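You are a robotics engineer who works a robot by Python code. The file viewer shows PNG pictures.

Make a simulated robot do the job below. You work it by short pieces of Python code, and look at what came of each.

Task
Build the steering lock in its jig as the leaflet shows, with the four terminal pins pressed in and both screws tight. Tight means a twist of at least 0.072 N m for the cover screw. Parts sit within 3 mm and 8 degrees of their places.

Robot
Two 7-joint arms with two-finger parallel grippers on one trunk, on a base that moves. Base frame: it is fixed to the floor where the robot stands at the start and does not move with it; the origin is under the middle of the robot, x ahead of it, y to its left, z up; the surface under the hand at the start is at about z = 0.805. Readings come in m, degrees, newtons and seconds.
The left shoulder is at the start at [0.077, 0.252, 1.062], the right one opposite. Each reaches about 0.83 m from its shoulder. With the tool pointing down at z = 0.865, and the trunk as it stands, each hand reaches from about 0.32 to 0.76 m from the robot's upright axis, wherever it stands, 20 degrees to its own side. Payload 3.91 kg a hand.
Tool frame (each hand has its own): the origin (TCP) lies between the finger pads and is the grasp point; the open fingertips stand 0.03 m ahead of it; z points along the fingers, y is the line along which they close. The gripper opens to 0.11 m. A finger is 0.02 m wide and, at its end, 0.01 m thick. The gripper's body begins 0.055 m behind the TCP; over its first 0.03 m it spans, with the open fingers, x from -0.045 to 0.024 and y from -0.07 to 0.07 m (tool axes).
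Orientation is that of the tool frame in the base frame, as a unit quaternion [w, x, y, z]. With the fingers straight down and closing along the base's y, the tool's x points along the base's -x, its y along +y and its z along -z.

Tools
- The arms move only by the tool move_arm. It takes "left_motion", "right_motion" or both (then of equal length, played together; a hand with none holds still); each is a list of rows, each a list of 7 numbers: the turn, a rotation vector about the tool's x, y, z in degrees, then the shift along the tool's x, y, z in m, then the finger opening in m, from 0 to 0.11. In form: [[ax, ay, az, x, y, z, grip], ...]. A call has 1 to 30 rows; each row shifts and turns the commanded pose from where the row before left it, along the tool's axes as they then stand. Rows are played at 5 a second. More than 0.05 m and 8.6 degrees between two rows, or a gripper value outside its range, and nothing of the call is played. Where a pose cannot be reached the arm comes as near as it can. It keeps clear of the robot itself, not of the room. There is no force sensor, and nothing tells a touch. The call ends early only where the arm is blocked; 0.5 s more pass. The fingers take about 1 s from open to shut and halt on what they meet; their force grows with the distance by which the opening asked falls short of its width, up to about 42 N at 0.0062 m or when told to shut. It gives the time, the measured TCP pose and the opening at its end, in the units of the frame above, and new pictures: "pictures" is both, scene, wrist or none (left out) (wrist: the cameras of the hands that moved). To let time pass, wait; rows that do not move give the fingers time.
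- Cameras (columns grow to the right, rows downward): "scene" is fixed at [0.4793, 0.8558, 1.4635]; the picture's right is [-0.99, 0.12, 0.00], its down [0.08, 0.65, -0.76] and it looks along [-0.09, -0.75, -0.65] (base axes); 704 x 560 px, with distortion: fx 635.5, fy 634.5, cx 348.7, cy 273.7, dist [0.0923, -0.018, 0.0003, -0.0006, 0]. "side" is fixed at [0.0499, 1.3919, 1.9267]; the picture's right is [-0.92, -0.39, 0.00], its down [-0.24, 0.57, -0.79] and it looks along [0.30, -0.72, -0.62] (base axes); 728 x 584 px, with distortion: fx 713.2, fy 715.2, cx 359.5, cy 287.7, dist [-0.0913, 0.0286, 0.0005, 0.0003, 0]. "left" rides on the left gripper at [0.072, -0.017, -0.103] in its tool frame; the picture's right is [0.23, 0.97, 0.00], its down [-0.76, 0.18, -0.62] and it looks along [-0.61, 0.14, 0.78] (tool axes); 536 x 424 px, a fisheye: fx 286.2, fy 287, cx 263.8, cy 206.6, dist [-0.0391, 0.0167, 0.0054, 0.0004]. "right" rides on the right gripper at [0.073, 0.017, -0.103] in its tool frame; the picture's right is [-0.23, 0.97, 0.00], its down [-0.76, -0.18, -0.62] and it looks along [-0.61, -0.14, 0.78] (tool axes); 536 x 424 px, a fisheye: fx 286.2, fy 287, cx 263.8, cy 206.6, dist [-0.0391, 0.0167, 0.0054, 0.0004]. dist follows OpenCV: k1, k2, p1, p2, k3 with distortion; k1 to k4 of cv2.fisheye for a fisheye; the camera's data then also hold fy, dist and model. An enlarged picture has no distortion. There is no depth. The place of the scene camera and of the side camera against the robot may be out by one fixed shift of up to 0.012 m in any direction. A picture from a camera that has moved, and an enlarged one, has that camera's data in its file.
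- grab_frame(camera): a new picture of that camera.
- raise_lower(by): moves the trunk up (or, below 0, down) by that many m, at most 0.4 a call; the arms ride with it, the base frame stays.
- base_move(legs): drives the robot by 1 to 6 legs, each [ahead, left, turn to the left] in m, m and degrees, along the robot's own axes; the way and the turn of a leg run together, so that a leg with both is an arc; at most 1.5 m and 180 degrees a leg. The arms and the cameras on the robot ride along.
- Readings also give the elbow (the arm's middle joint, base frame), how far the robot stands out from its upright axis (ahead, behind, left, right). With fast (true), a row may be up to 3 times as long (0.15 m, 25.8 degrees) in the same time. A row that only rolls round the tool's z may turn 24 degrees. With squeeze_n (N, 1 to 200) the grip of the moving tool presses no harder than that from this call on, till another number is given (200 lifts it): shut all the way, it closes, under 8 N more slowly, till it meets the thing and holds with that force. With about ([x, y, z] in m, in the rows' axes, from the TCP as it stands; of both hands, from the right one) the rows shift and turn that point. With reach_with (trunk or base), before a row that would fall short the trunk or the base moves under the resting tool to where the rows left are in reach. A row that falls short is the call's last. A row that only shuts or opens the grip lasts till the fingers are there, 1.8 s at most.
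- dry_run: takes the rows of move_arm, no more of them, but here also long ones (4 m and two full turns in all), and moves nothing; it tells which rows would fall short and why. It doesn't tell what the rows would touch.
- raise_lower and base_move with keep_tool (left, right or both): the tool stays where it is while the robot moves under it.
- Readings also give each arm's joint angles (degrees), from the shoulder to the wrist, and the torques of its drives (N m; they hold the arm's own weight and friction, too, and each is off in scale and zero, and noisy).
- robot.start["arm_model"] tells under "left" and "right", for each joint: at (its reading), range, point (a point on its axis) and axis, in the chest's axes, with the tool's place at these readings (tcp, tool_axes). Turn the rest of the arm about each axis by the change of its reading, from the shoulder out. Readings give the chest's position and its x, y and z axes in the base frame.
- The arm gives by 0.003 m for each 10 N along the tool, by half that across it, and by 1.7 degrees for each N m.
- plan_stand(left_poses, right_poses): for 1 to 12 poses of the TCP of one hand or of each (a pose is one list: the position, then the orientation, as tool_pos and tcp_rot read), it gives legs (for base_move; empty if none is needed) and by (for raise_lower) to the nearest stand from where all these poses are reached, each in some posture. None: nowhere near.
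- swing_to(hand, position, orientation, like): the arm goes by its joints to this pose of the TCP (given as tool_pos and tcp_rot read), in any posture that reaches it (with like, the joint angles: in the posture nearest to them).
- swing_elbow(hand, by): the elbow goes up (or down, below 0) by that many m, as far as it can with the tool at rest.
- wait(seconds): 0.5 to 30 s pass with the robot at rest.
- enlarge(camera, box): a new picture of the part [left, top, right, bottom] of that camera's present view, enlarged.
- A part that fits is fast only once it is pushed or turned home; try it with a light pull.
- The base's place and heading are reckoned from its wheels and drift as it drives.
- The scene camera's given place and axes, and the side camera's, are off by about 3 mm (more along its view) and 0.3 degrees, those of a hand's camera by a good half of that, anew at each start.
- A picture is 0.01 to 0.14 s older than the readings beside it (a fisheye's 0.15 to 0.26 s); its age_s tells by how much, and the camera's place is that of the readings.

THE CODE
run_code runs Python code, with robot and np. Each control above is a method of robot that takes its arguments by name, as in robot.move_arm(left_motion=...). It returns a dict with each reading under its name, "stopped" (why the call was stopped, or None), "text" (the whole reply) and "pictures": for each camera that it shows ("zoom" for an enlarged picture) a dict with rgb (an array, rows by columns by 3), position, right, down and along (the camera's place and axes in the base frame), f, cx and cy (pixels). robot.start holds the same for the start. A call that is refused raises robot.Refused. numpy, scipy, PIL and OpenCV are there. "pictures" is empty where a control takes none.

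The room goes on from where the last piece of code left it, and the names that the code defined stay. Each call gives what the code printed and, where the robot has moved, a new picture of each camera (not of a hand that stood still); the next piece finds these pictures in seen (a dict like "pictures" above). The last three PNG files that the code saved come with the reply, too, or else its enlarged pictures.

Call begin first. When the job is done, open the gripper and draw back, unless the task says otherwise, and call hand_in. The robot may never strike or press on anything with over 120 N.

Request:
begin()

```text
The code runs in /workdir/runs/start0.
t: 0.0
left_tool_pos: [0.3654, 0.4349, 1.0837]
left_tcp_rot: [0.0, 0.0, 1.0, 0.0]
left_grip_width: 0.1099
left_joint angles: [39.4, 113.9, 15.3, 113.4, 121.3, -99.8, 28.0]
left_joint torques: [7.15, 13.24, 6.92, -3.97, 0.08, -0.01, -0.15]
left_elbow: [0.0923, 0.553, 1.2076]
right_tool_pos: [0.4289, -0.0481, 1.1379]
right_tcp_rot: [0.0, 0.001, 1.0, 0.0]
right_grip_width: 0.11
right_joint angles: [142.5, 16.3, -68.0, 92.7, -67.1, 115.2, -94.5]
right_joint torques: [16.69, 1.18, 6.61, -2.24, -0.11, -0.03, 0.1]
right_elbow: [0.3815, -0.3191, 1.1852]
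trunk travel left (down, up): [-0.325, 0.189]
robot x, y, heading: [0.0029, -0.0026, -0.0]
stands out: [0.48, 0.311, 0.631, 0.389]
chest position: [0.06, 0.0003, 1.073]
chest axes: [[0.8457, 0.0, -0.5337], [0.0, 1.0, 0.0], [0.5337, 0.0, 0.8457]]
at 0 s; pictures: scene, right, left, side
```

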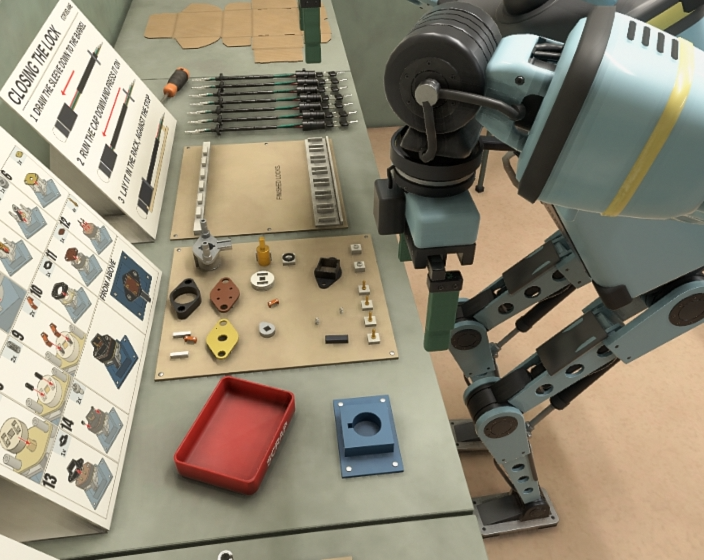

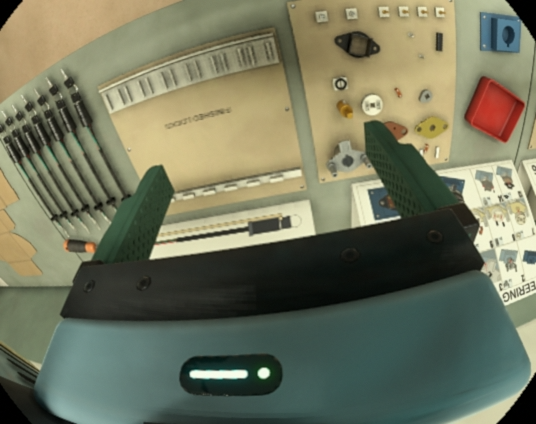

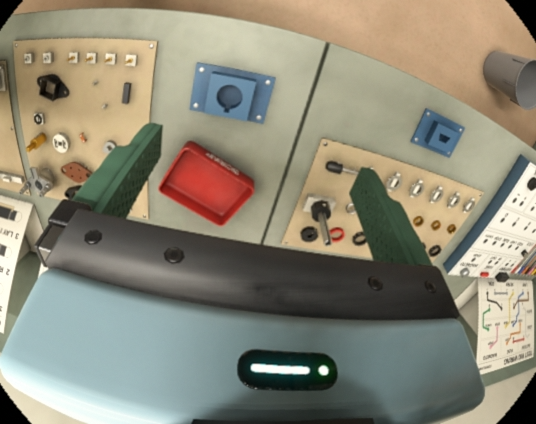

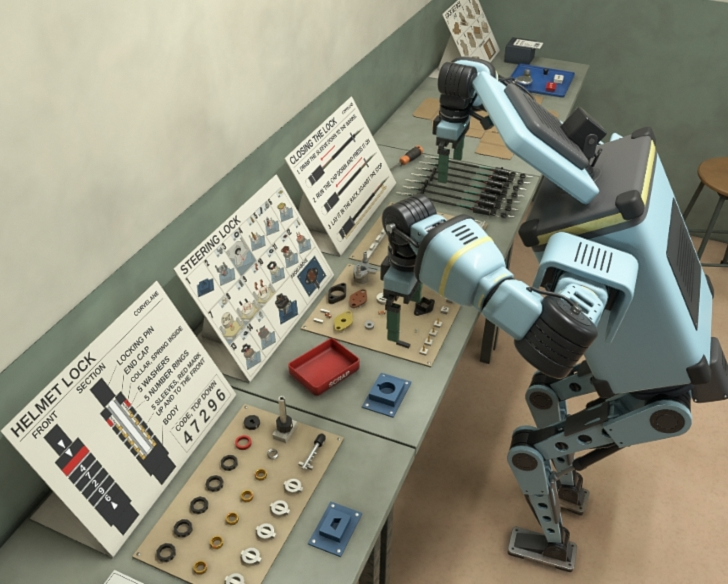

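```python
from PIL import Image
import cv2, json
def save(p,name):
    Image.fromarray(p['rgb'] if isinstance(p,dict) else p).save(name)
r=robot.enlarge(camera='side',box=[165,170,345,385]); save(r['pictures']['zoom'],'a.png')
print(r['text'])
print({k:v for k,v in r['pictures']['zoom'].items() if k!='rgb'}, r['pictures']['zoom']['rgb'].shape)
r=robot.enlarge(camera='scene',box=[150,215,410,395]); save(r['pictures']['zoom'],'b.png')
r=robot.enlarge(camera='scene',box=[0,130,180,540]); save(r['pictures']['zoom'],'c.png')
print(robot.start.keys()); print(robot.start['arm_model'])
print({k:{a:b for a,b in v.items() if a!='rgb'} for k,v in robot.start['pictures'].items()})
```

```text
2.69 times; it has an f, cx and cy of its own
{'position': array([0.0499, 1.3919, 1.9267]), 'right': array([-0.9218, -0.3876,  0.    ]), 'down': array([-0.2394,  0.5695, -0.7864]), 'along': array([ 0.3048, -0.7249, -0.6178]), 'f': 1915.2, 'cx': 647.0, 'cy': 318.2, 'age_s': 0.045} (581, 728, 3)
dict_keys(['stopped', 'text', 't', 'left_tool_pos', 'left_tcp_rot', 'left_grip_width', 'left_joint angles', 'left_joint torques', 'left_elbow', 'right_tool_pos', 'right_tcp_rot', 'right_grip_width', 'right_joint angles', 'right_joint torques', 'right_elbow', 'trunk travel left (down, up)', 'robot x, y, heading', 'stands out', 'chest position', 'chest axes', 'pictures', 'arm_model'])
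{'left': {'at': [39.44, 113.86, 15.32, 113.45, 121.28, -99.84, 27.98], 'range': [[-66.0, 170.0], [-23.0, 147.0], [-147.0, 147.0], [2.0, 144.0], [-164.0, 164.0], [-115.0, 115.0], [-172.0, 172.0]], 'point': [[0.02, 0.182, 0.0], [0.02, 0.252, 0.0], [-0.0057, 0.3433, 0.0312], [-0.0478, 0.5532, 0.1279], [0.0156, 0.5316, 0.2059], [0.1503, 0.4351, 0.3332], [0.1796, 0.4351, 0.2867]], 'axis': [[0.0, -1.0, 0.0], [0.7723, 0.0, 0.6353], [0.257, -0.9146, -0.3124], [0.7644, 0.3901, -0.5133], [-0.6447, 0.462, -0.6091], [-0.3965, -0.8833, -0.2502], [-0.5337, 0.0, 0.8457]], 'slides': [False, False, False, False, False, False, False], 'tcp': [0.2517, 0.4351, 0.1725], 'tool_axes': [[-0.8457, -0.0003, -0.5337], [-0.0002, 1.0, -0.0002], [0.5337, 0.0, -0.8457]]}, 'right': {'at': [142.54, 16.27, -67.99, 92.66, -67.06, 115.16, -94.5], 'range': [[-66.0, 170.0], [-23.0, 147.0], [-147.0, 147.0], [2.0, 144.0], [-164.0, 164.0], [-115.0, 115.0], [-172.0, 172.0]], 'point': [[0.02, -0.182, 0.0], [0.02, -0.252, 0.0], [0.0783, -0.28, 0.0761], [0.2101, -0.3185, 0.2666], [0.2111, -0.237, 0.3292], [0.1763, -0.0486, 0.4124], [0.2057, -0.0485, 0.3659]], 'axis': [[0.0, -1.0, 0.0], [0.7938, 0.0, -0.6082], [0.5839, -0.2801, 0.762], [-0.7998, -0.3597, 0.4806], [-0.1664, 0.902, 0.3983], [-0.8429, 0.0795, -0.5322], [0.5339, 0.0005, -0.8455]], 'slides': [False, False, False, False, False, False, False], 'tcp': [0.2778, -0.0485, 0.2517], 'tool_axes': [[-0.8455, 0.0011, -0.5339], [0.0007, 1.0, 0.001], [0.5339, 0.0005, -0.8455]]}}
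{'scene': {'position': array([0.4793, 0.8558, 1.4635]), 'right': array([-0.9922,  0.1246,  0.    ]), 'down': array([ 0.0815,  0.6486, -0.7567]), 'along': array([-0.0943, -0.7508, -0.6537]), 'f': 635.5, 'cx': 348.7, 'cy': 273.7, 'fy': 634.5, 'dist': array([ 0.0923, -0.018 ,  0.0003, -0.0006,  0.    ]), 'model': 'radial', 'age_s': 0.04}, 'right': {'position': array([ 0.3568, -0.032 ,  1.2411]), 'right': array([0.228 , 0.9737, 0.0024]), 'down': array([ 0.7606, -0.1796,  0.6239]), 'along': array([ 0.6078, -0.1405, -0.7815]), 'f': 286.2, 'cx': 263.8, 'cy': 206.6, 'fy': 287.0, 'dist': array([-0.0391,  0.0167,  0.0054,  0.0004]), 'model': 'fisheye', 'age_s': 0.173}, 'left': {'position': array([0.2912, 0.4195, 1.1876]), 'right': array([-2.284e-01,  9.736e-01, -8.000e-04]), 'down': array([0.7617, 0.1791, 0.6227]), 'along': array([ 0.6063,  0.1416, -0.7825]), 'f': 286.2, 'cx': 263.8, 'cy': 206.6, 'fy': 287.0, 'dist': array([-0.0391,  0.0167,  0.0054,  0.0004]), 'model': 'fisheye', 'age_s': 0.224}, 'side': {'position': array([0.0499, 1.3919, 1.9267]), 'right': array([-0.9218, -0.3876,  0.    ]), 'down': array([-0.2394,  0.5695, -0.7864]), 'along': array([ 0.3048, -0.7249, -0.6178]), 'f': 713.2, 'cx': 359.5, 'cy': 287.7, 'fy': 715.2, 'dist': array([-0.0913,  0.0286,  0.0005,  0.0003,  0.    ]), 'model': 'radial', 'age_s': 0.045}}
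at 0 s; pictures: a.png, b.png, c.png
```

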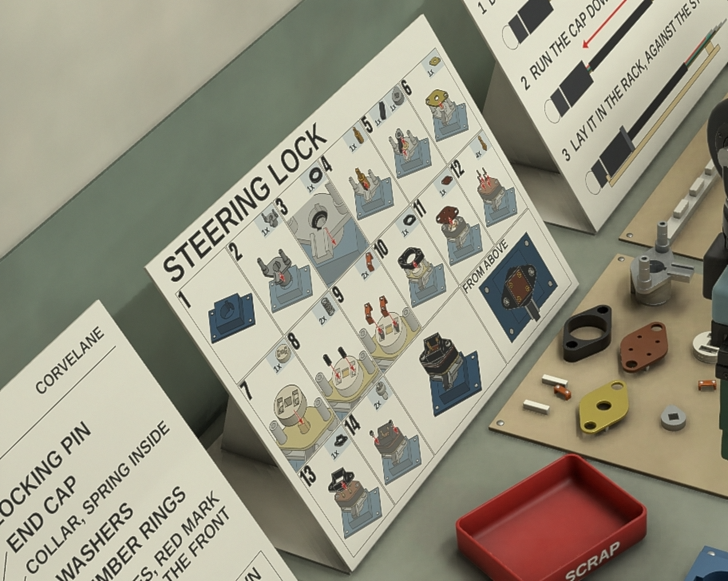

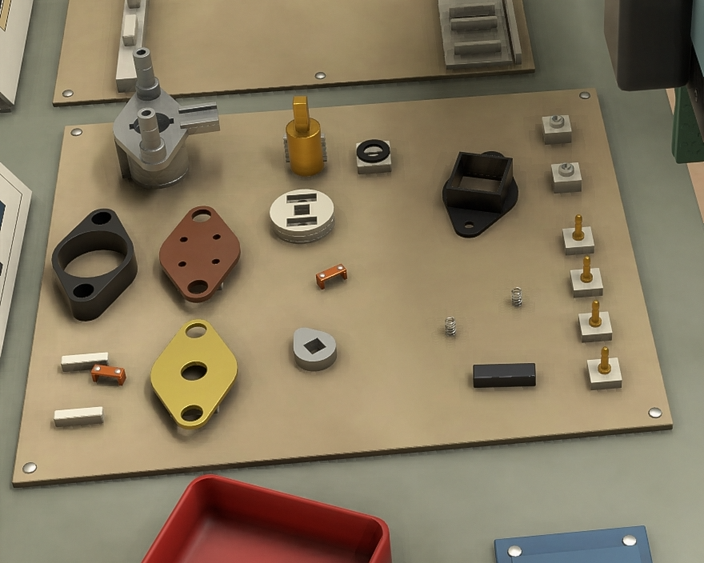

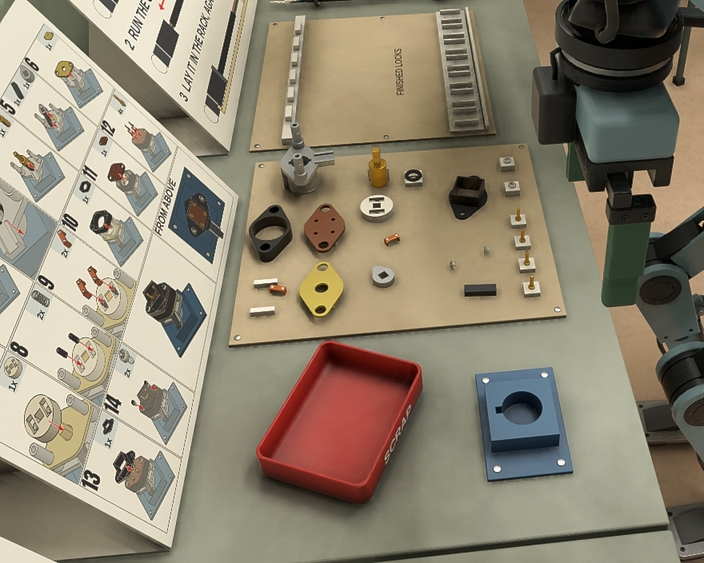

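```python
def zoom(cam,box,name=None):
    r=robot.enlarge(camera=cam,box=[int(round(b)) for b in box]); p=r['pictures']['zoom']
    if name: save(p,name)
    return p
zoom('side',[180,230,285,314],'a.png')
zoom('side',[235,178,340,262],'b.png')
zoom('side',[205,295,310,379],'c.png')
```

```text
at 0 s; pictures: a.png, b.png, c.png
```

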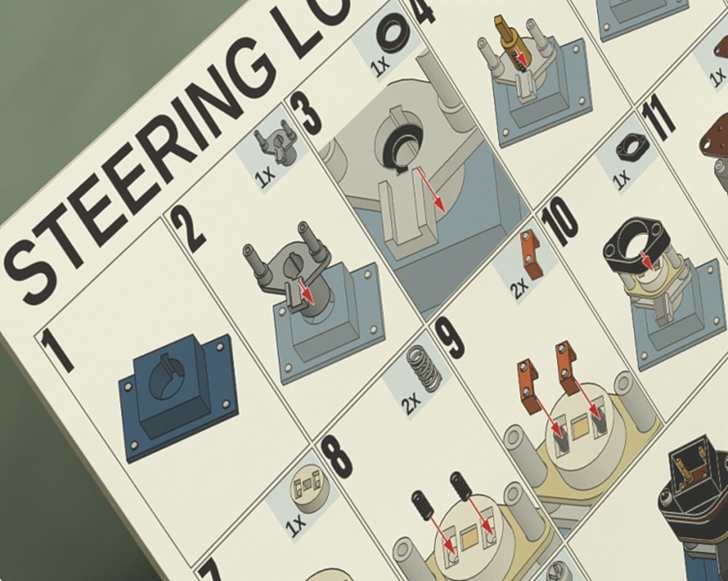

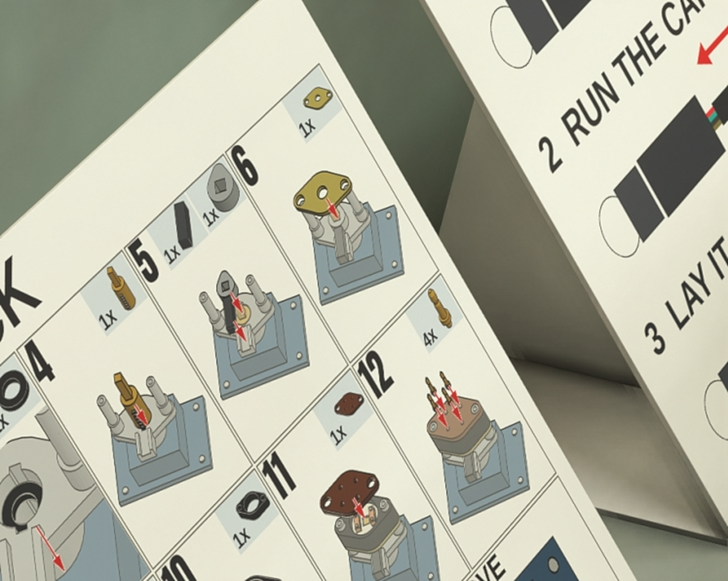

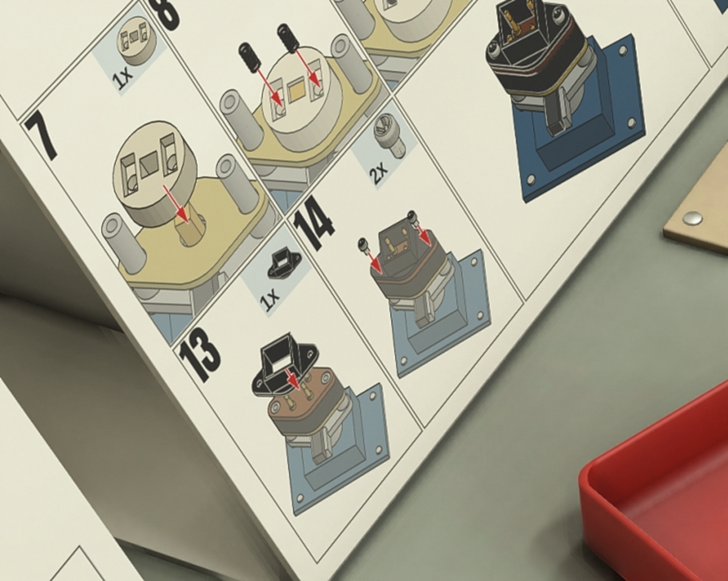

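```python
zoom('scene',[160,220,280,315],'a.png')
zoom('scene',[280,230,400,355],'b.png')
zoom('scene',[130,40,250,135],'c.png')
```

```text
at 0 s; pictures: a.png, b.png, c.png
```

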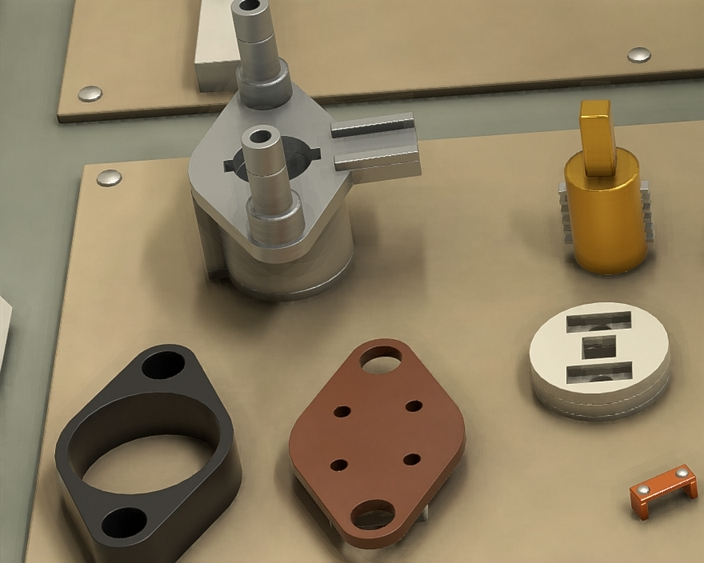

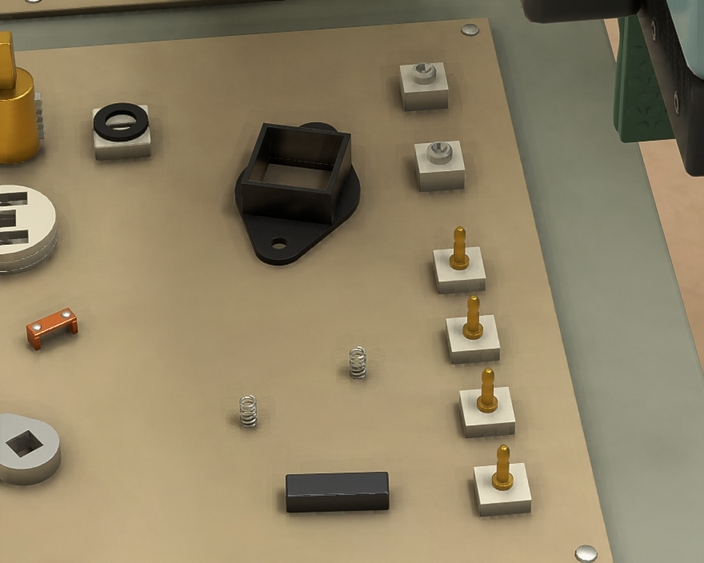

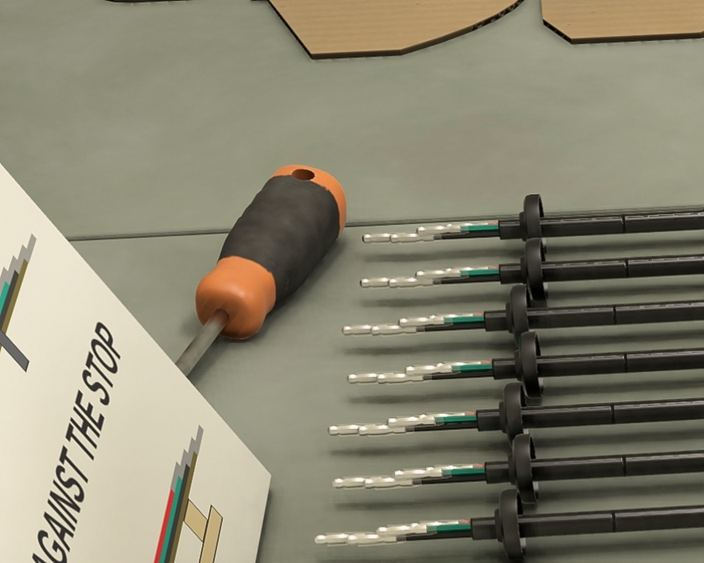

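```python
lib = r'''
import numpy as np, cv2
from PIL import Image, ImageDraw
from scipy.spatial.transform import Rotation as Rot
np.set_printoptions(precision=4,suppress=True,linewidth=160)
def save(p,name):
    Image.fromarray(p['rgb'] if isinstance(p,dict) else p).save(name)
def camR(p): return np.array([p['right'],p['down'],p['along']],float).T
def Kmat(p): return np.array([[p['f'],0,p['cx']],[0,p.get('fy',p['f']),p['cy']],[0,0,1.]])
def ray(p,uv):
    uv=np.array(uv,float).reshape(-1,1,2); K=Kmat(p); m=p.get('model')
    if m=='fisheye': n=cv2.fisheye.undistortPoints(uv,K,np.array(p['dist'],float))
    elif m=='radial': n=cv2.undistortPoints(uv,K,np.array(p['dist'],float))
    else: n=(uv-[p['cx'],p['cy']])/[K[0,0],K[1,1]]
    n=n.reshape(-1,2); d=np.c_[n,np.ones(len(n))]@camR(p).T
    d/=np.linalg.norm(d,axis=1)[:,None]
    return d[0] if len(d)==1 else d
def proj(p,X):
    X=np.array(X,float).reshape(-1,3); c=(X-p['position'])@camR(p); K=Kmat(p); m=p.get('model')
    if m=='fisheye': uv,_=cv2.fisheye.projectPoints(c.reshape(-1,1,3),np.zeros(3),np.zeros(3),K,np.array(p['dist'],float))
    elif m=='radial': uv,_=cv2.projectPoints(c,np.zeros(3),np.zeros(3),K,np.array(p['dist'],float))
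    else: uv=c[:,:2]/c[:,2:]*[K[0,0],K[1,1]]+[p['cx'],p['cy']]
    uv=uv.reshape(-1,2)
    return uv[0] if len(uv)==1 else uv
def onz(p,uv,z):
    d=ray(p,uv); o=np.array(p['position'],float)
    if d.ndim==1: return o+d*(z-o[2])/d[2]
    return o+d*((z-o[2])/d[:,2])[:,None]
def tri(*obs):
    A=np.zeros((3,3));b=np.zeros(3)
    for p,uv in obs:
        d=ray(p,uv); M=np.eye(3)-np.outer(d,d); A+=M; b+=M@p['position']
    X=np.linalg.solve(A,b)
    res=[np.linalg.norm(np.cross(ray(p,uv),X-p['position'])) for p,uv in obs]
    return X,np.array(res)*1000
def q2R(q): return Rot.from_quat([q[1],q[2],q[3],q[0]]).as_matrix()
def R2q(R):
    q=Rot.from_matrix(R).as_quat(); return [float(q[3]),float(q[0]),float(q[1]),float(q[2])]
def Rz(a): return Rot.from_euler('z',a,degrees=True).as_matrix()
def Ry(a): return Rot.from_euler('y',a,degrees=True).as_matrix()
def Rx(a): return Rot.from_euler('x',a,degrees=True).as_matrix()
R0=np.array([[-1,0,0],[0,1,0],[0,0,-1.]])
def down(yaw=0,tilt=0):
    # tilt>0: fingers lean away from the hand camera (forward at yaw 0)
    return Rz(yaw)@Ry(-tilt)@R0
'''
open('lib.py','w').write(lib); exec(lib)
S0=robot.start['pictures']
sc=S0['scene']; sd=S0['side']
names={'housing':(206,264),'barrel':(263,260),'ring':(288,259),'cover':(327,275),'rotor':(262,281),'spacer':(185,301),'board':(224,295),'plate':(222,341),'cam':(266,329),'bridge1':(273,303),'bridge2':(190,340),'spr1':(316,324),'spr2':(341,313),'bolt':(336,340),'screw1':(356,249),'screw2':(359,267),'pin1':(364,291),'pin4':(374,339),'jig':(367,436),'c1':(155,379),'c2':(398,358),'c3':(371,235),'c4':(173,247)}
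for k,v in names.items(): print(k,onz(sc,v,0.81))
print(tri((sc,(367,424)),(sd,(385,388))))
print(tri((sc,(110,532)),(sd,(248,381))))
print(tri((sc,(162,271)),(sd,(333,279))))
print(tri((sc,(206,221)),(sd,(365,255))))
```

```text
housing [0.6077 0.0534 0.81  ]
barrel [0.5177 0.0545 0.81  ]
ring [0.4777 0.0569 0.81  ]
cover [0.4192 0.1041 0.81  ]
rotor [0.5205 0.1057 0.81  ]
spacer [0.6347 0.1366 0.81  ]
board [0.5778 0.1306 0.81  ]
plate [0.5783 0.2259 0.81  ]
cam [0.5171 0.2104 0.81  ]
bridge1 [0.5053 0.1576 0.81  ]
bridge2 [0.6223 0.2182 0.81  ]
spr1 [0.4456 0.2094 0.81  ]
spr2 [0.4072 0.1915 0.81  ]
bolt [0.4204 0.2443 0.81  ]
screw1 [0.3653 0.0449 0.81  ]
screw2 [0.3667 0.0911 0.81  ]
pin1 [0.3669 0.1482 0.81  ]
pin4 [0.3673 0.249  0.81  ]
jig [0.4005 0.406  0.81  ]
c1 [0.6625 0.2829 0.81  ]
c2 [0.3404 0.288  0.81  ]
c3 [0.3351 0.0104 0.81  ]
c4 [0.6627 0.0027 0.81  ]
(array([0.4027, 0.416 , 0.8479]), array([0.0154, 0.0154]))
(array([0.6738, 0.5101, 0.85  ]), array([1.3086, 1.3086]))
(array([0.6664, 0.0968, 0.8336]), array([3.7404, 3.7404]))
(array([0.5943, 0.0621, 0.9001]), array([0.3135, 0.3135]))
at 0 s; pictures: none, as the robot has not moved
```

```python
lib2 = r'''
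ST={'last':robot.start}
CMD={}; GR={'left':0.11,'right':0.11}
def meas(h):
    r=ST['last']; return np.array(r[h+'_tool_pos'],float), q2R(r[h+'_tcp_rot'])
def sync(h): CMD[h]=meas(h)
def upd(r):
    ST['last']=r
    if r.get('stopped'): print('STOPPED:',r['stopped'])
    return r
def ypr(R):
    M=R@R0.T
    return Rot.from_matrix(M).as_euler('ZYX',degrees=True)*[1,-1,1]
def show(h):
    p,R=meas(h); c,Rc=CMD[h]
    print(h,'t',ST['last']['t'],'pos',p,'yaw/tilt/roll',ypr(R).round(2),'grip',ST['last'][h+'_grip_width'],'meas-cmd mm',((p-c)*1000).round(1),'rot',np.degrees(Rot.from_matrix(R@Rc.T).as_rotvec()).round(2))
def mkrows(p0,Ra,p1,Rb,g,step=0.04,astep=8.0,n=None):
    rv=Rot.from_matrix(Ra.T@Rb).as_rotvec()
    if n is None: n=max(1,int(np.ceil(np.linalg.norm(p1-p0)/step-1e-9)),int(np.ceil(np.degrees(np.linalg.norm(rv))/astep-1e-9)))
    rows=[]; R=Ra.copy()
    for i in range(n):
        d=R.T@((p1-p0)/n)
        rows.append([float(v) for v in (*np.degrees(rv/n),*d,g)])
        R=R@Rot.from_rotvec(rv/n).as_matrix()
    return rows
def play(h,rows,**kw):
    r=None
    for i in range(0,len(rows),30):
        r=upd(robot.move_arm(**{h+'_motion':rows[i:i+30]},**kw))
        if r.get('stopped'): break
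    return r
def go(h,p=None,R=None,g=None,step=0.04,astep=8.0,n=None,quiet=False,**kw):
    p0,Ra=CMD[h]
    p=p0.copy() if p is None else np.array(p,float); R=Ra if R is None else R
    if g is not None: GR[h]=g
    r=play(h,mkrows(p0,Ra,p,R,GR[h],step,astep,n),**kw)
    CMD[h]=(p,R)
    if r.get('stopped'): print(r['text'])
    if not quiet: show(h)
    return r
def rel(h,d,**kw): return go(h,CMD[h][0]+np.array(d,float),**kw)
def grip(h,g,**kw):
    GR[h]=g; r=play(h,[[0,0,0,0,0,0,g]],**kw); show(h); return r
def dry(h,p,R):
    p0,Ra=CMD[h]
    r=robot.dry_run(**{h+'_motion':mkrows(p0,Ra,np.array(p,float),R,GR[h],0.1,25)}); print(r['text']); return r
def frame(cam,name=None):
    p=robot.grab_frame(camera=cam)['pictures'][cam]
    if name: save(p,name)
    return p
def zoom(cam,box,name=None):
    r=robot.enlarge(camera=cam,box=[int(round(b)) for b in box]); p=r['pictures']['zoom']
    if name: save(p,name)
    return p
'''
open('lib2.py','w').write(lib2); exec(lib2)
for h in('left','right'): CMD[h]=(meas(h)[0],down(0))
dry('left',[0.58,0.32,1.06],down(0,38))
r=go('left',[0.58,0.32,1.06],down(0,38)); print(r['text'])
```

```text
every row is in reach
left t 2.0 pos [0.5805 0.3201 1.0606] yaw/tilt/roll [-0.09 37.7  -0.09] grip 0.1099 meas-cmd mm [0.5 0.1 0.6] rot [-0.07  0.3  -0.15]
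t: 2.0
left_tool_pos: [0.5805, 0.3201, 1.0606]
left_tcp_rot: [0.323, 0.001, 0.946, -0.001]
left_grip_width: 0.1099
left_joint angles: [7.0, 134.8, 29.9, 109.2, 98.0, -46.8, 50.6]
left_joint torques: [13.66, 7.31, 6.62, -4.75, -0.4, 0.44, -0.1]
left_elbow: [0.206, 0.4791, 1.2709]
right_tool_pos: [0.4286, -0.0478, 1.1381]
right_tcp_rot: [0.0, 0.0, 1.0, 0.0]
right_grip_width: 0.11
right_joint angles: [142.5, 16.3, -68.0, 92.7, -67.1, 115.2, -94.5]
right_joint torques: [16.4, 1.91, 6.52, -2.26, -0.1, -0.03, 0.16]
right_elbow: [0.3812, -0.3196, 1.1872]
left joints allow a turn about the tool's z of: [220.0, -120.0]
trunk travel left (down, up): [-0.325, 0.189]
robot x, y, heading: [0.0029, -0.0026, -0.0]
stands out: [0.606, 0.312, 0.559, 0.389]
chest position: [0.0598, 0.0005, 1.0731]
chest axes: [[0.8458, 0.0, -0.5335], [0.0, 1.0, -0.0001], [0.5335, 0.0002, 0.8458]]
at 2 s; pictures: scene, left, side
```

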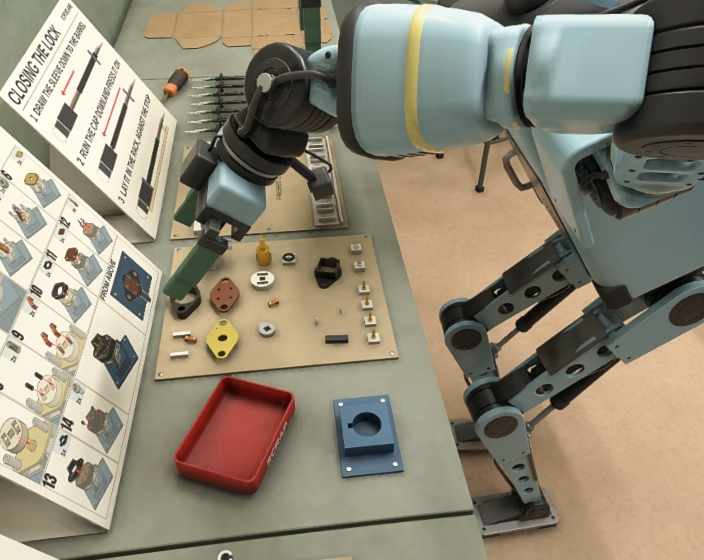

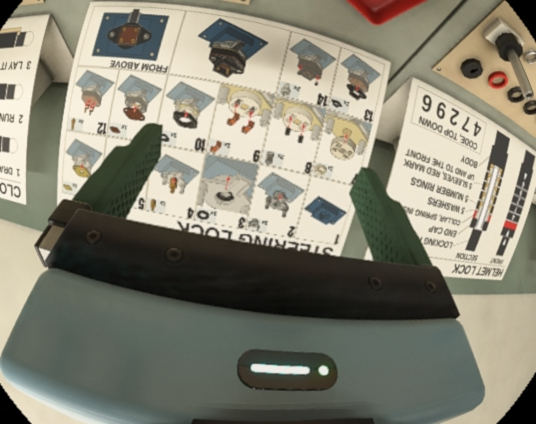

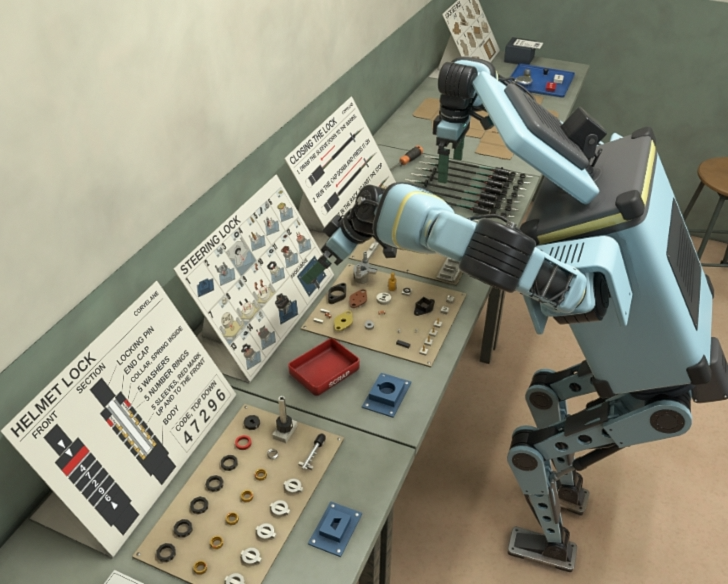

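```python
def zr(cam,box,name,scale=1.5):
    p=zoom(cam,box); im=Image.fromarray(p['rgb']).rotate(180); im=im.resize((int(im.width*scale),int(im.height*scale)),Image.LANCZOS); im.save(name); return p
p=zr('left',[255,150,365,237],'a.png',1.8); print(p['rgb'].shape,{k:v for k,v in p.items() if k!='rgb'})
zr('left',[140,140,260,235],'b.png',1.8)
zr('left',[85,0,185,80],'c.png',1.8)
```

```text
(536, 536, 3) {'position': array([0.4597, 0.303 , 1.0982]), 'right': array([-0.1803,  0.9735, -0.1407]), 'down': array([0.2214, 0.1795, 0.9586]), 'along': array([ 0.9583,  0.1417, -0.2478]), 'f': 1313.4, 'cx': 41.1, 'cy': 332.4, 'age_s': 0.198}
at 2 s; pictures: a.png, b.png, c.png
```

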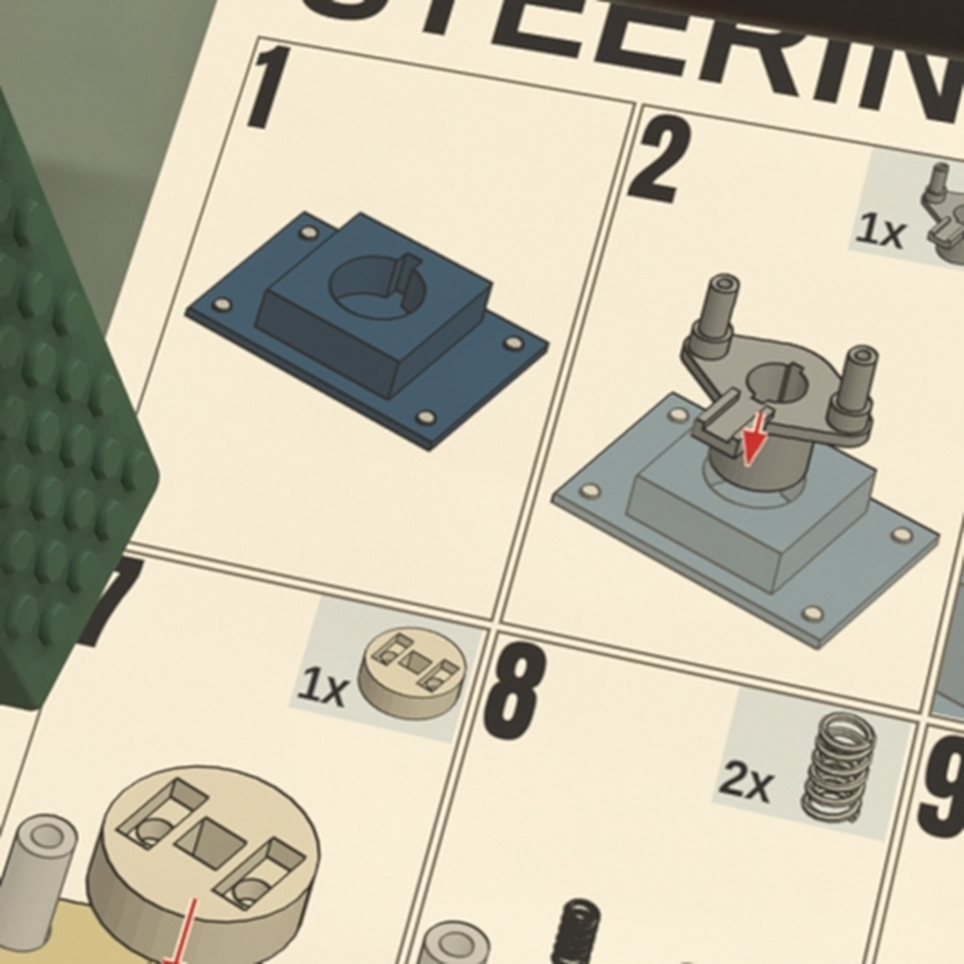

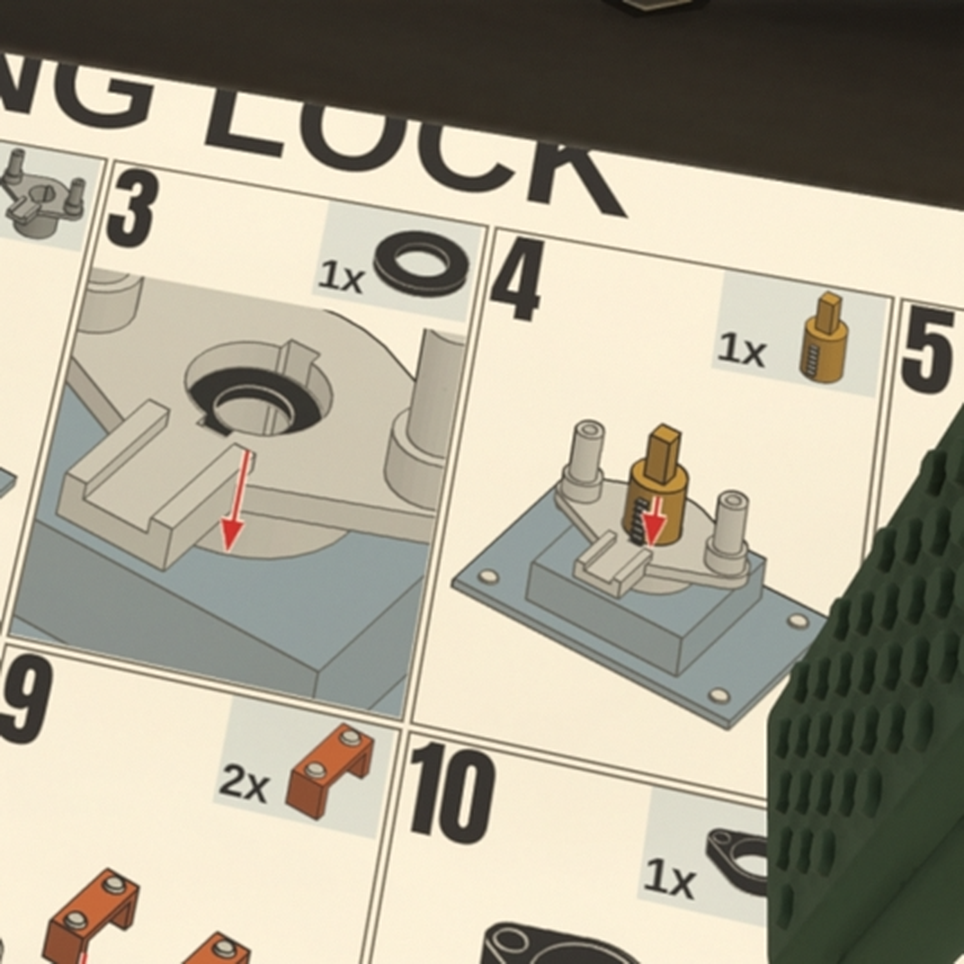

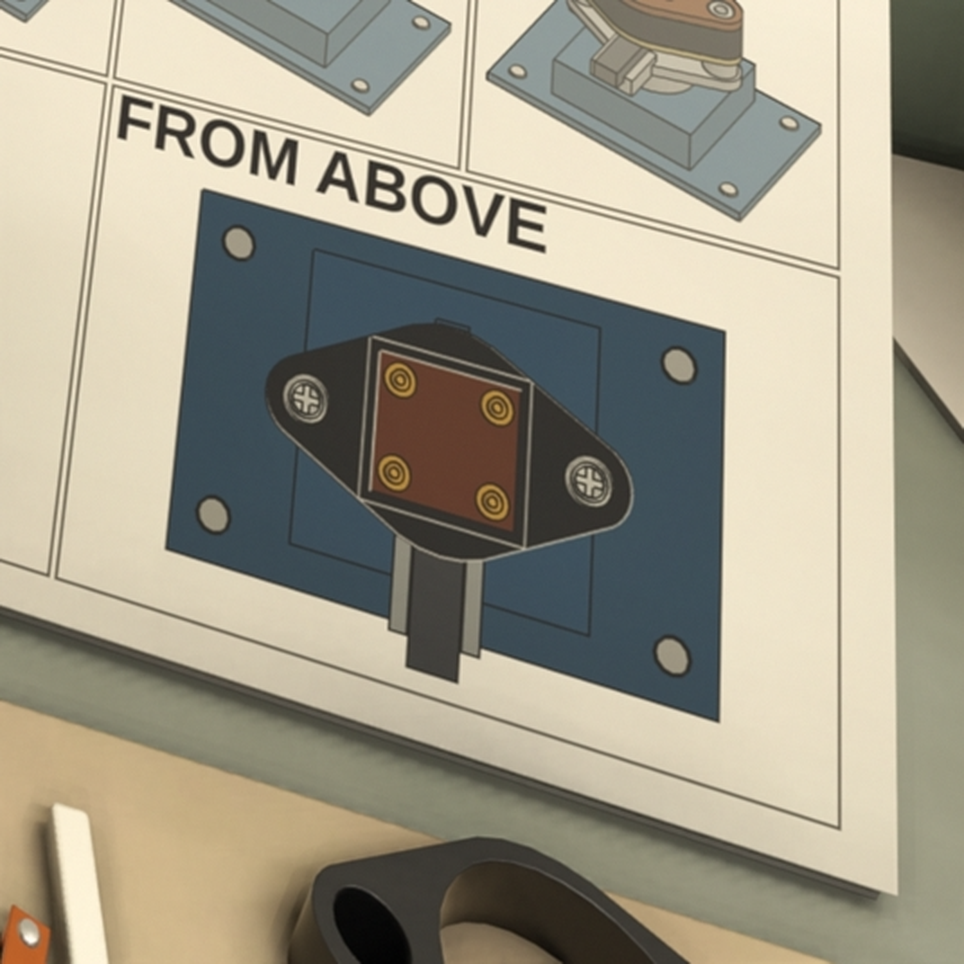

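```python
zr('left',[215,75,325,150],'a.png',1.8)
zr('left',[190,10,290,90],'b.png',1.8)
zr('left',[285,30,390,115],'c.png',1.8)
```

```text
at 2 s; pictures: a.png, b.png, c.png
```

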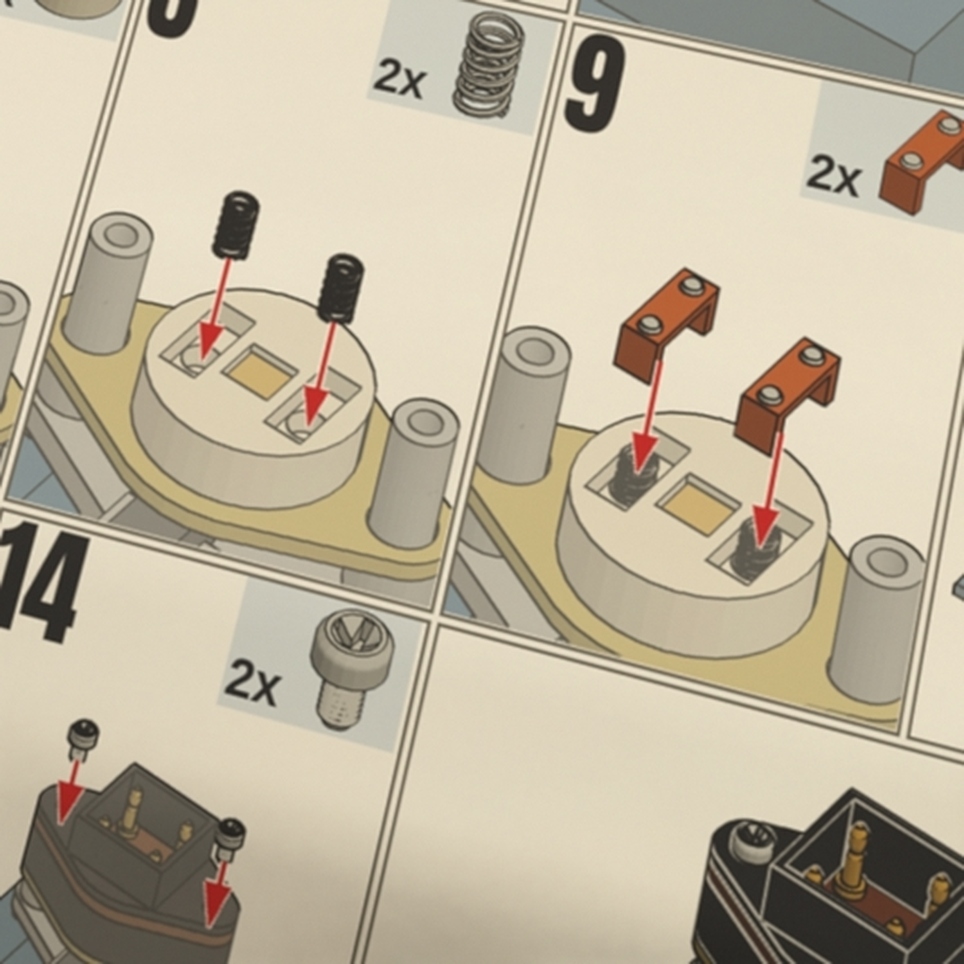

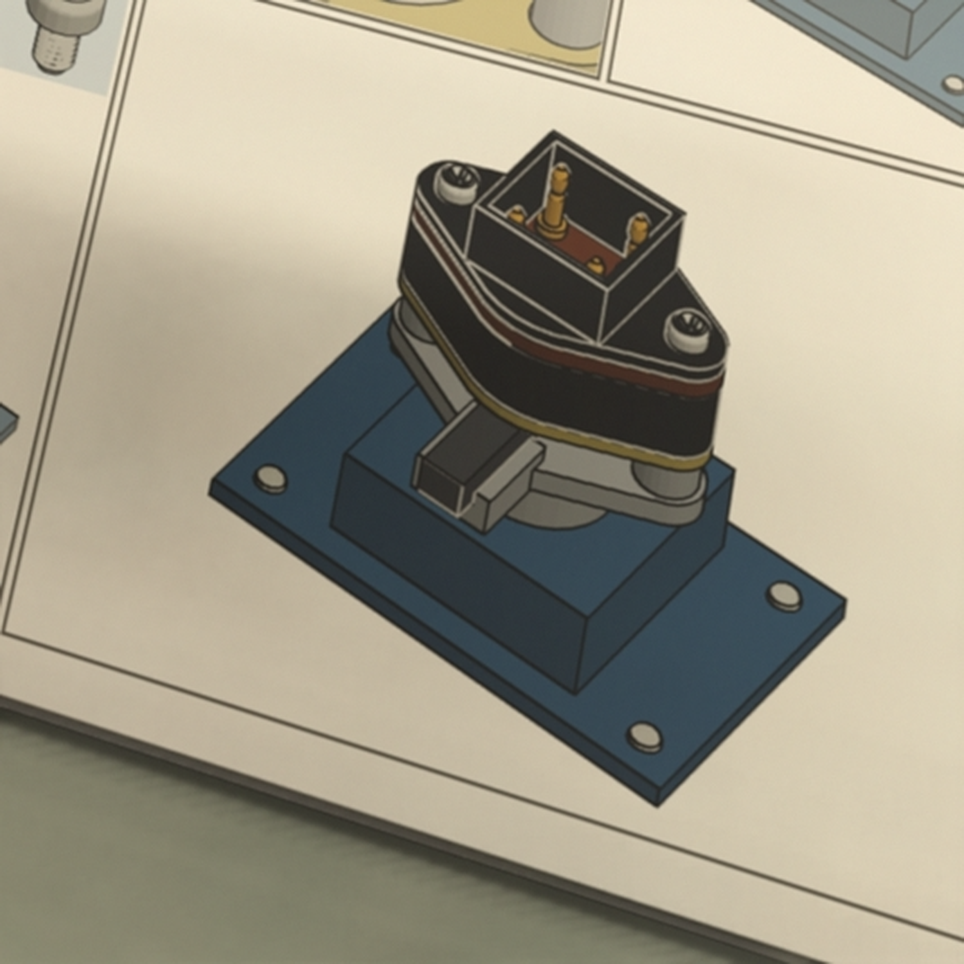

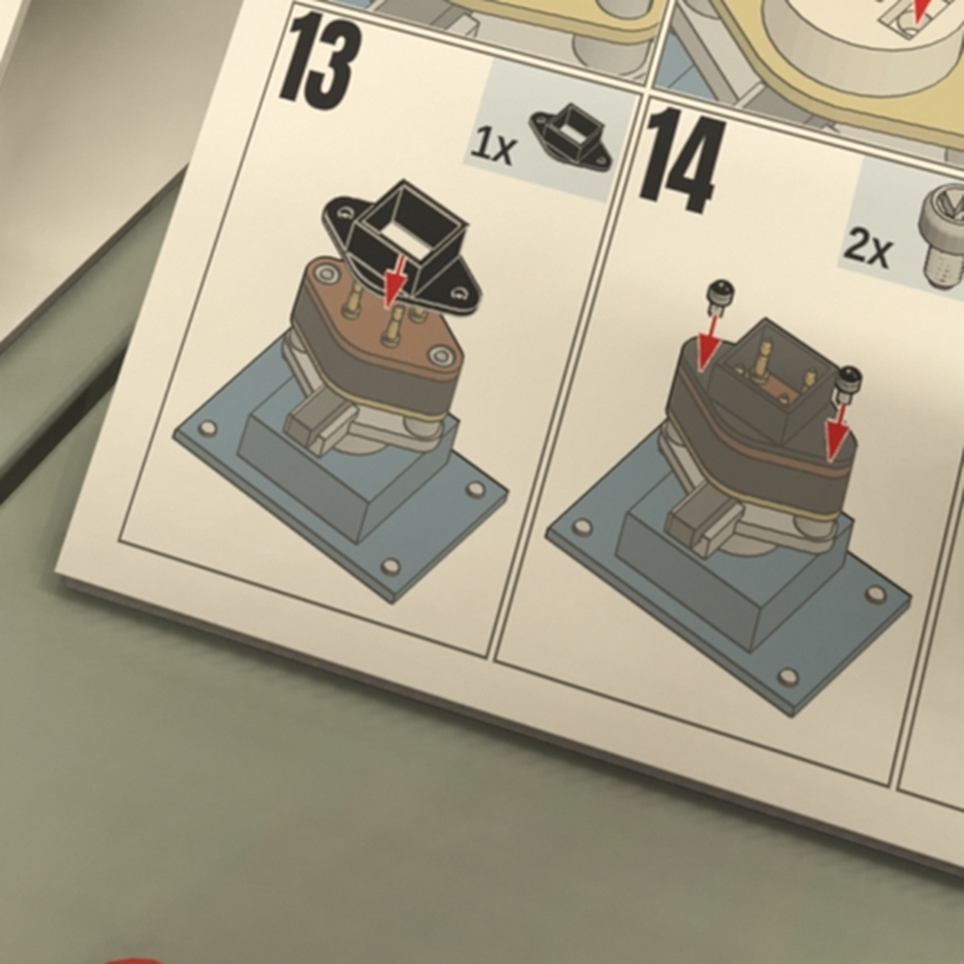

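```python
go('left',[0.60,0.21,1.08],down(0,38))
def zat(cam,X,half,name=None,scale=1.8,rot=True):
    p=frame(cam); uv=proj(p,X)
    H,W=p['rgb'].shape[:2]
    box=[max(0,uv[0]-half),max(0,uv[1]-half),min(W,uv[0]+half),min(H,uv[1]+half)]
    p=zoom(cam,box)
    if name:
        im=Image.fromarray(p['rgb'])
        if rot: im=im.rotate(180)
        im.resize((int(im.width*scale),int(im.height*scale)),Image.LANCZOS).save(name)
    return p
zr('left',[160,135,270,215],'a.png',1.8)
zr('left',[160,60,270,140],'b.png',1.8)
```

```text
left t 3.1 pos [0.601  0.209  1.0812] yaw/tilt/roll [ 0.14 37.7  -0.05] grip 0.1099 meas-cmd mm [ 1.  -1.   1.2] rot [-0.04  0.3   0.11]
at 3 s; pictures: scene, left, side, a.png, b.png
```

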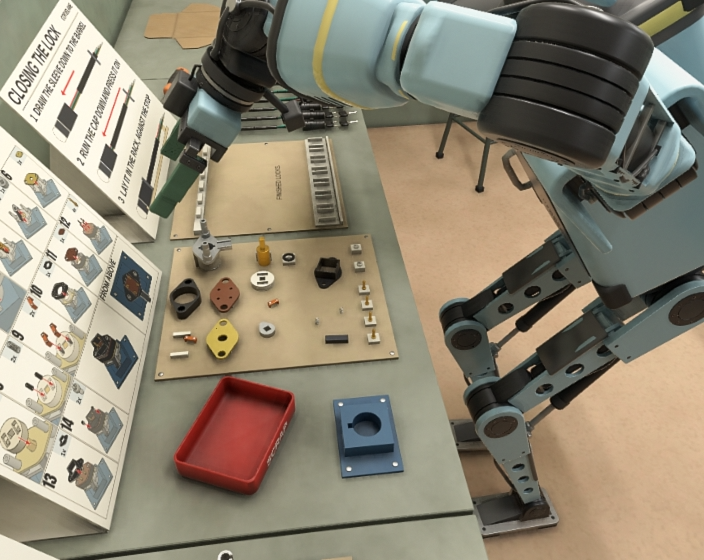

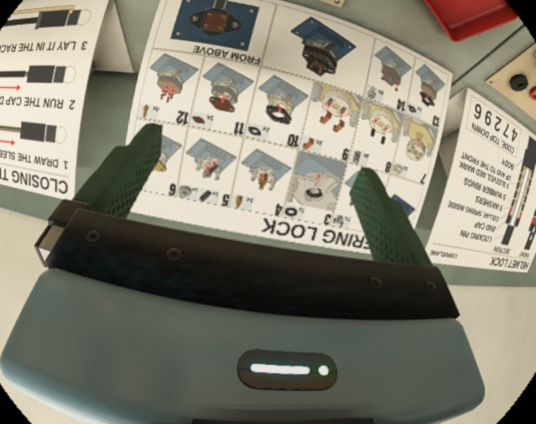

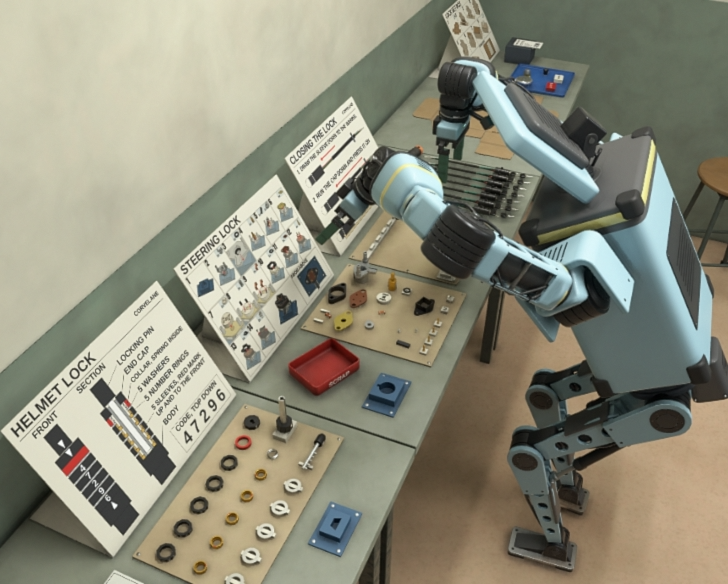

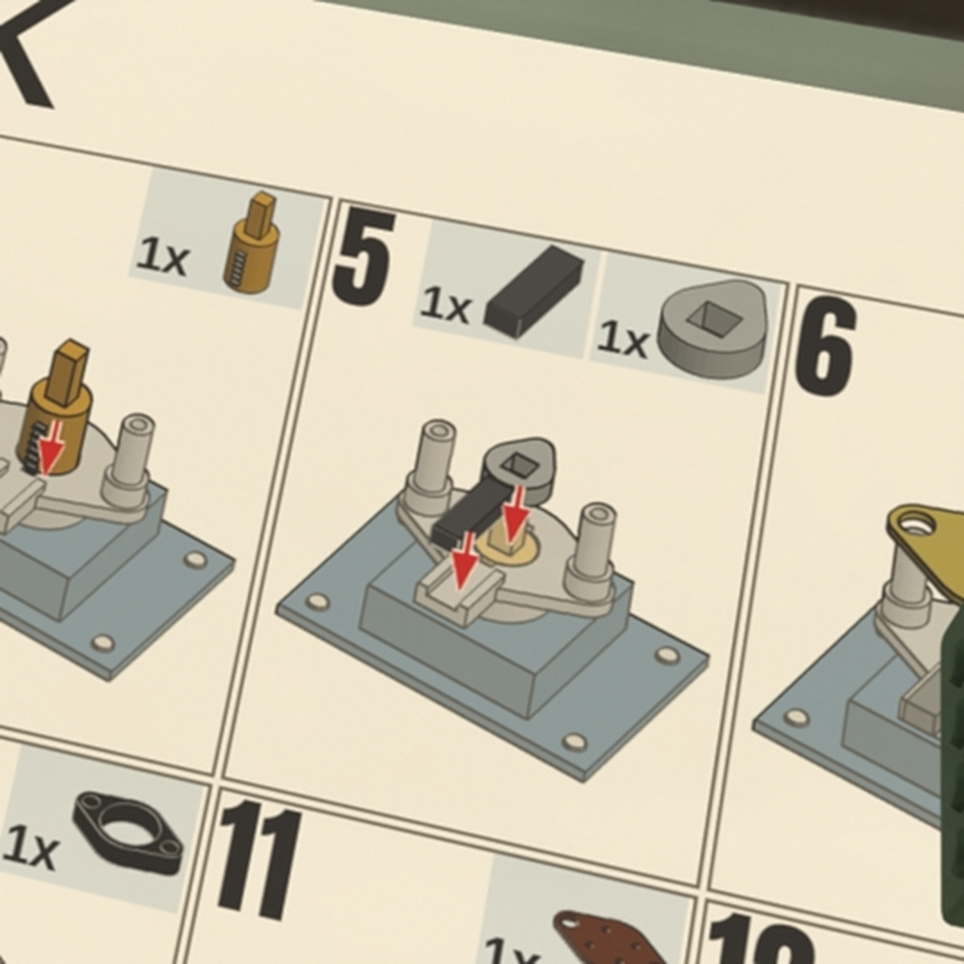

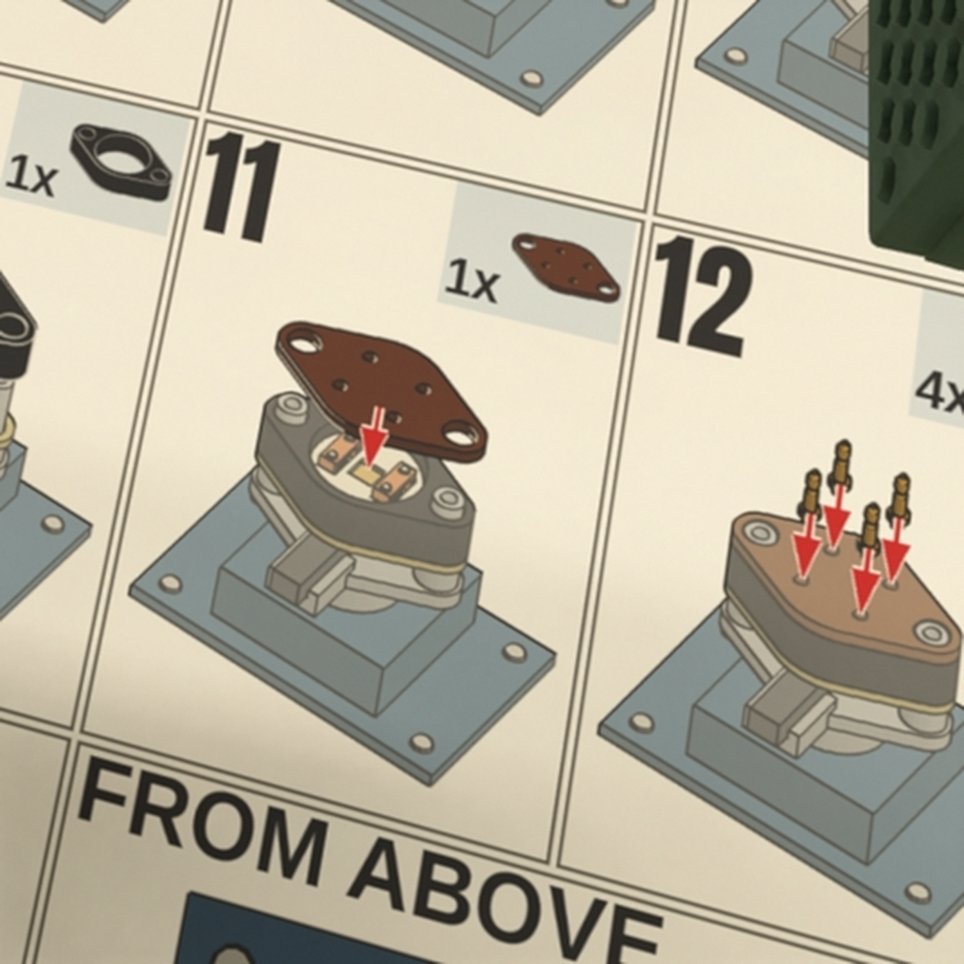

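```python
zr('left',[183,140,238,205],'a.png',1.8)
go('left',[0.60,0.16,1.08],down(0,38))
zr('left',[160,60,250,200],'b.png',1.8)
zr('left',[265,75,345,150],'c.png',1.8)
```

```text
left t 4.0 pos [0.5982 0.1592 1.0805] yaw/tilt/roll [ 0.05 37.7  -0.14] grip 0.1099 meas-cmd mm [-1.8 -0.8  0.5] rot [-0.11  0.3  -0.04]
at 4 s; pictures: scene, left, side, a.png, b.png, c.png
```

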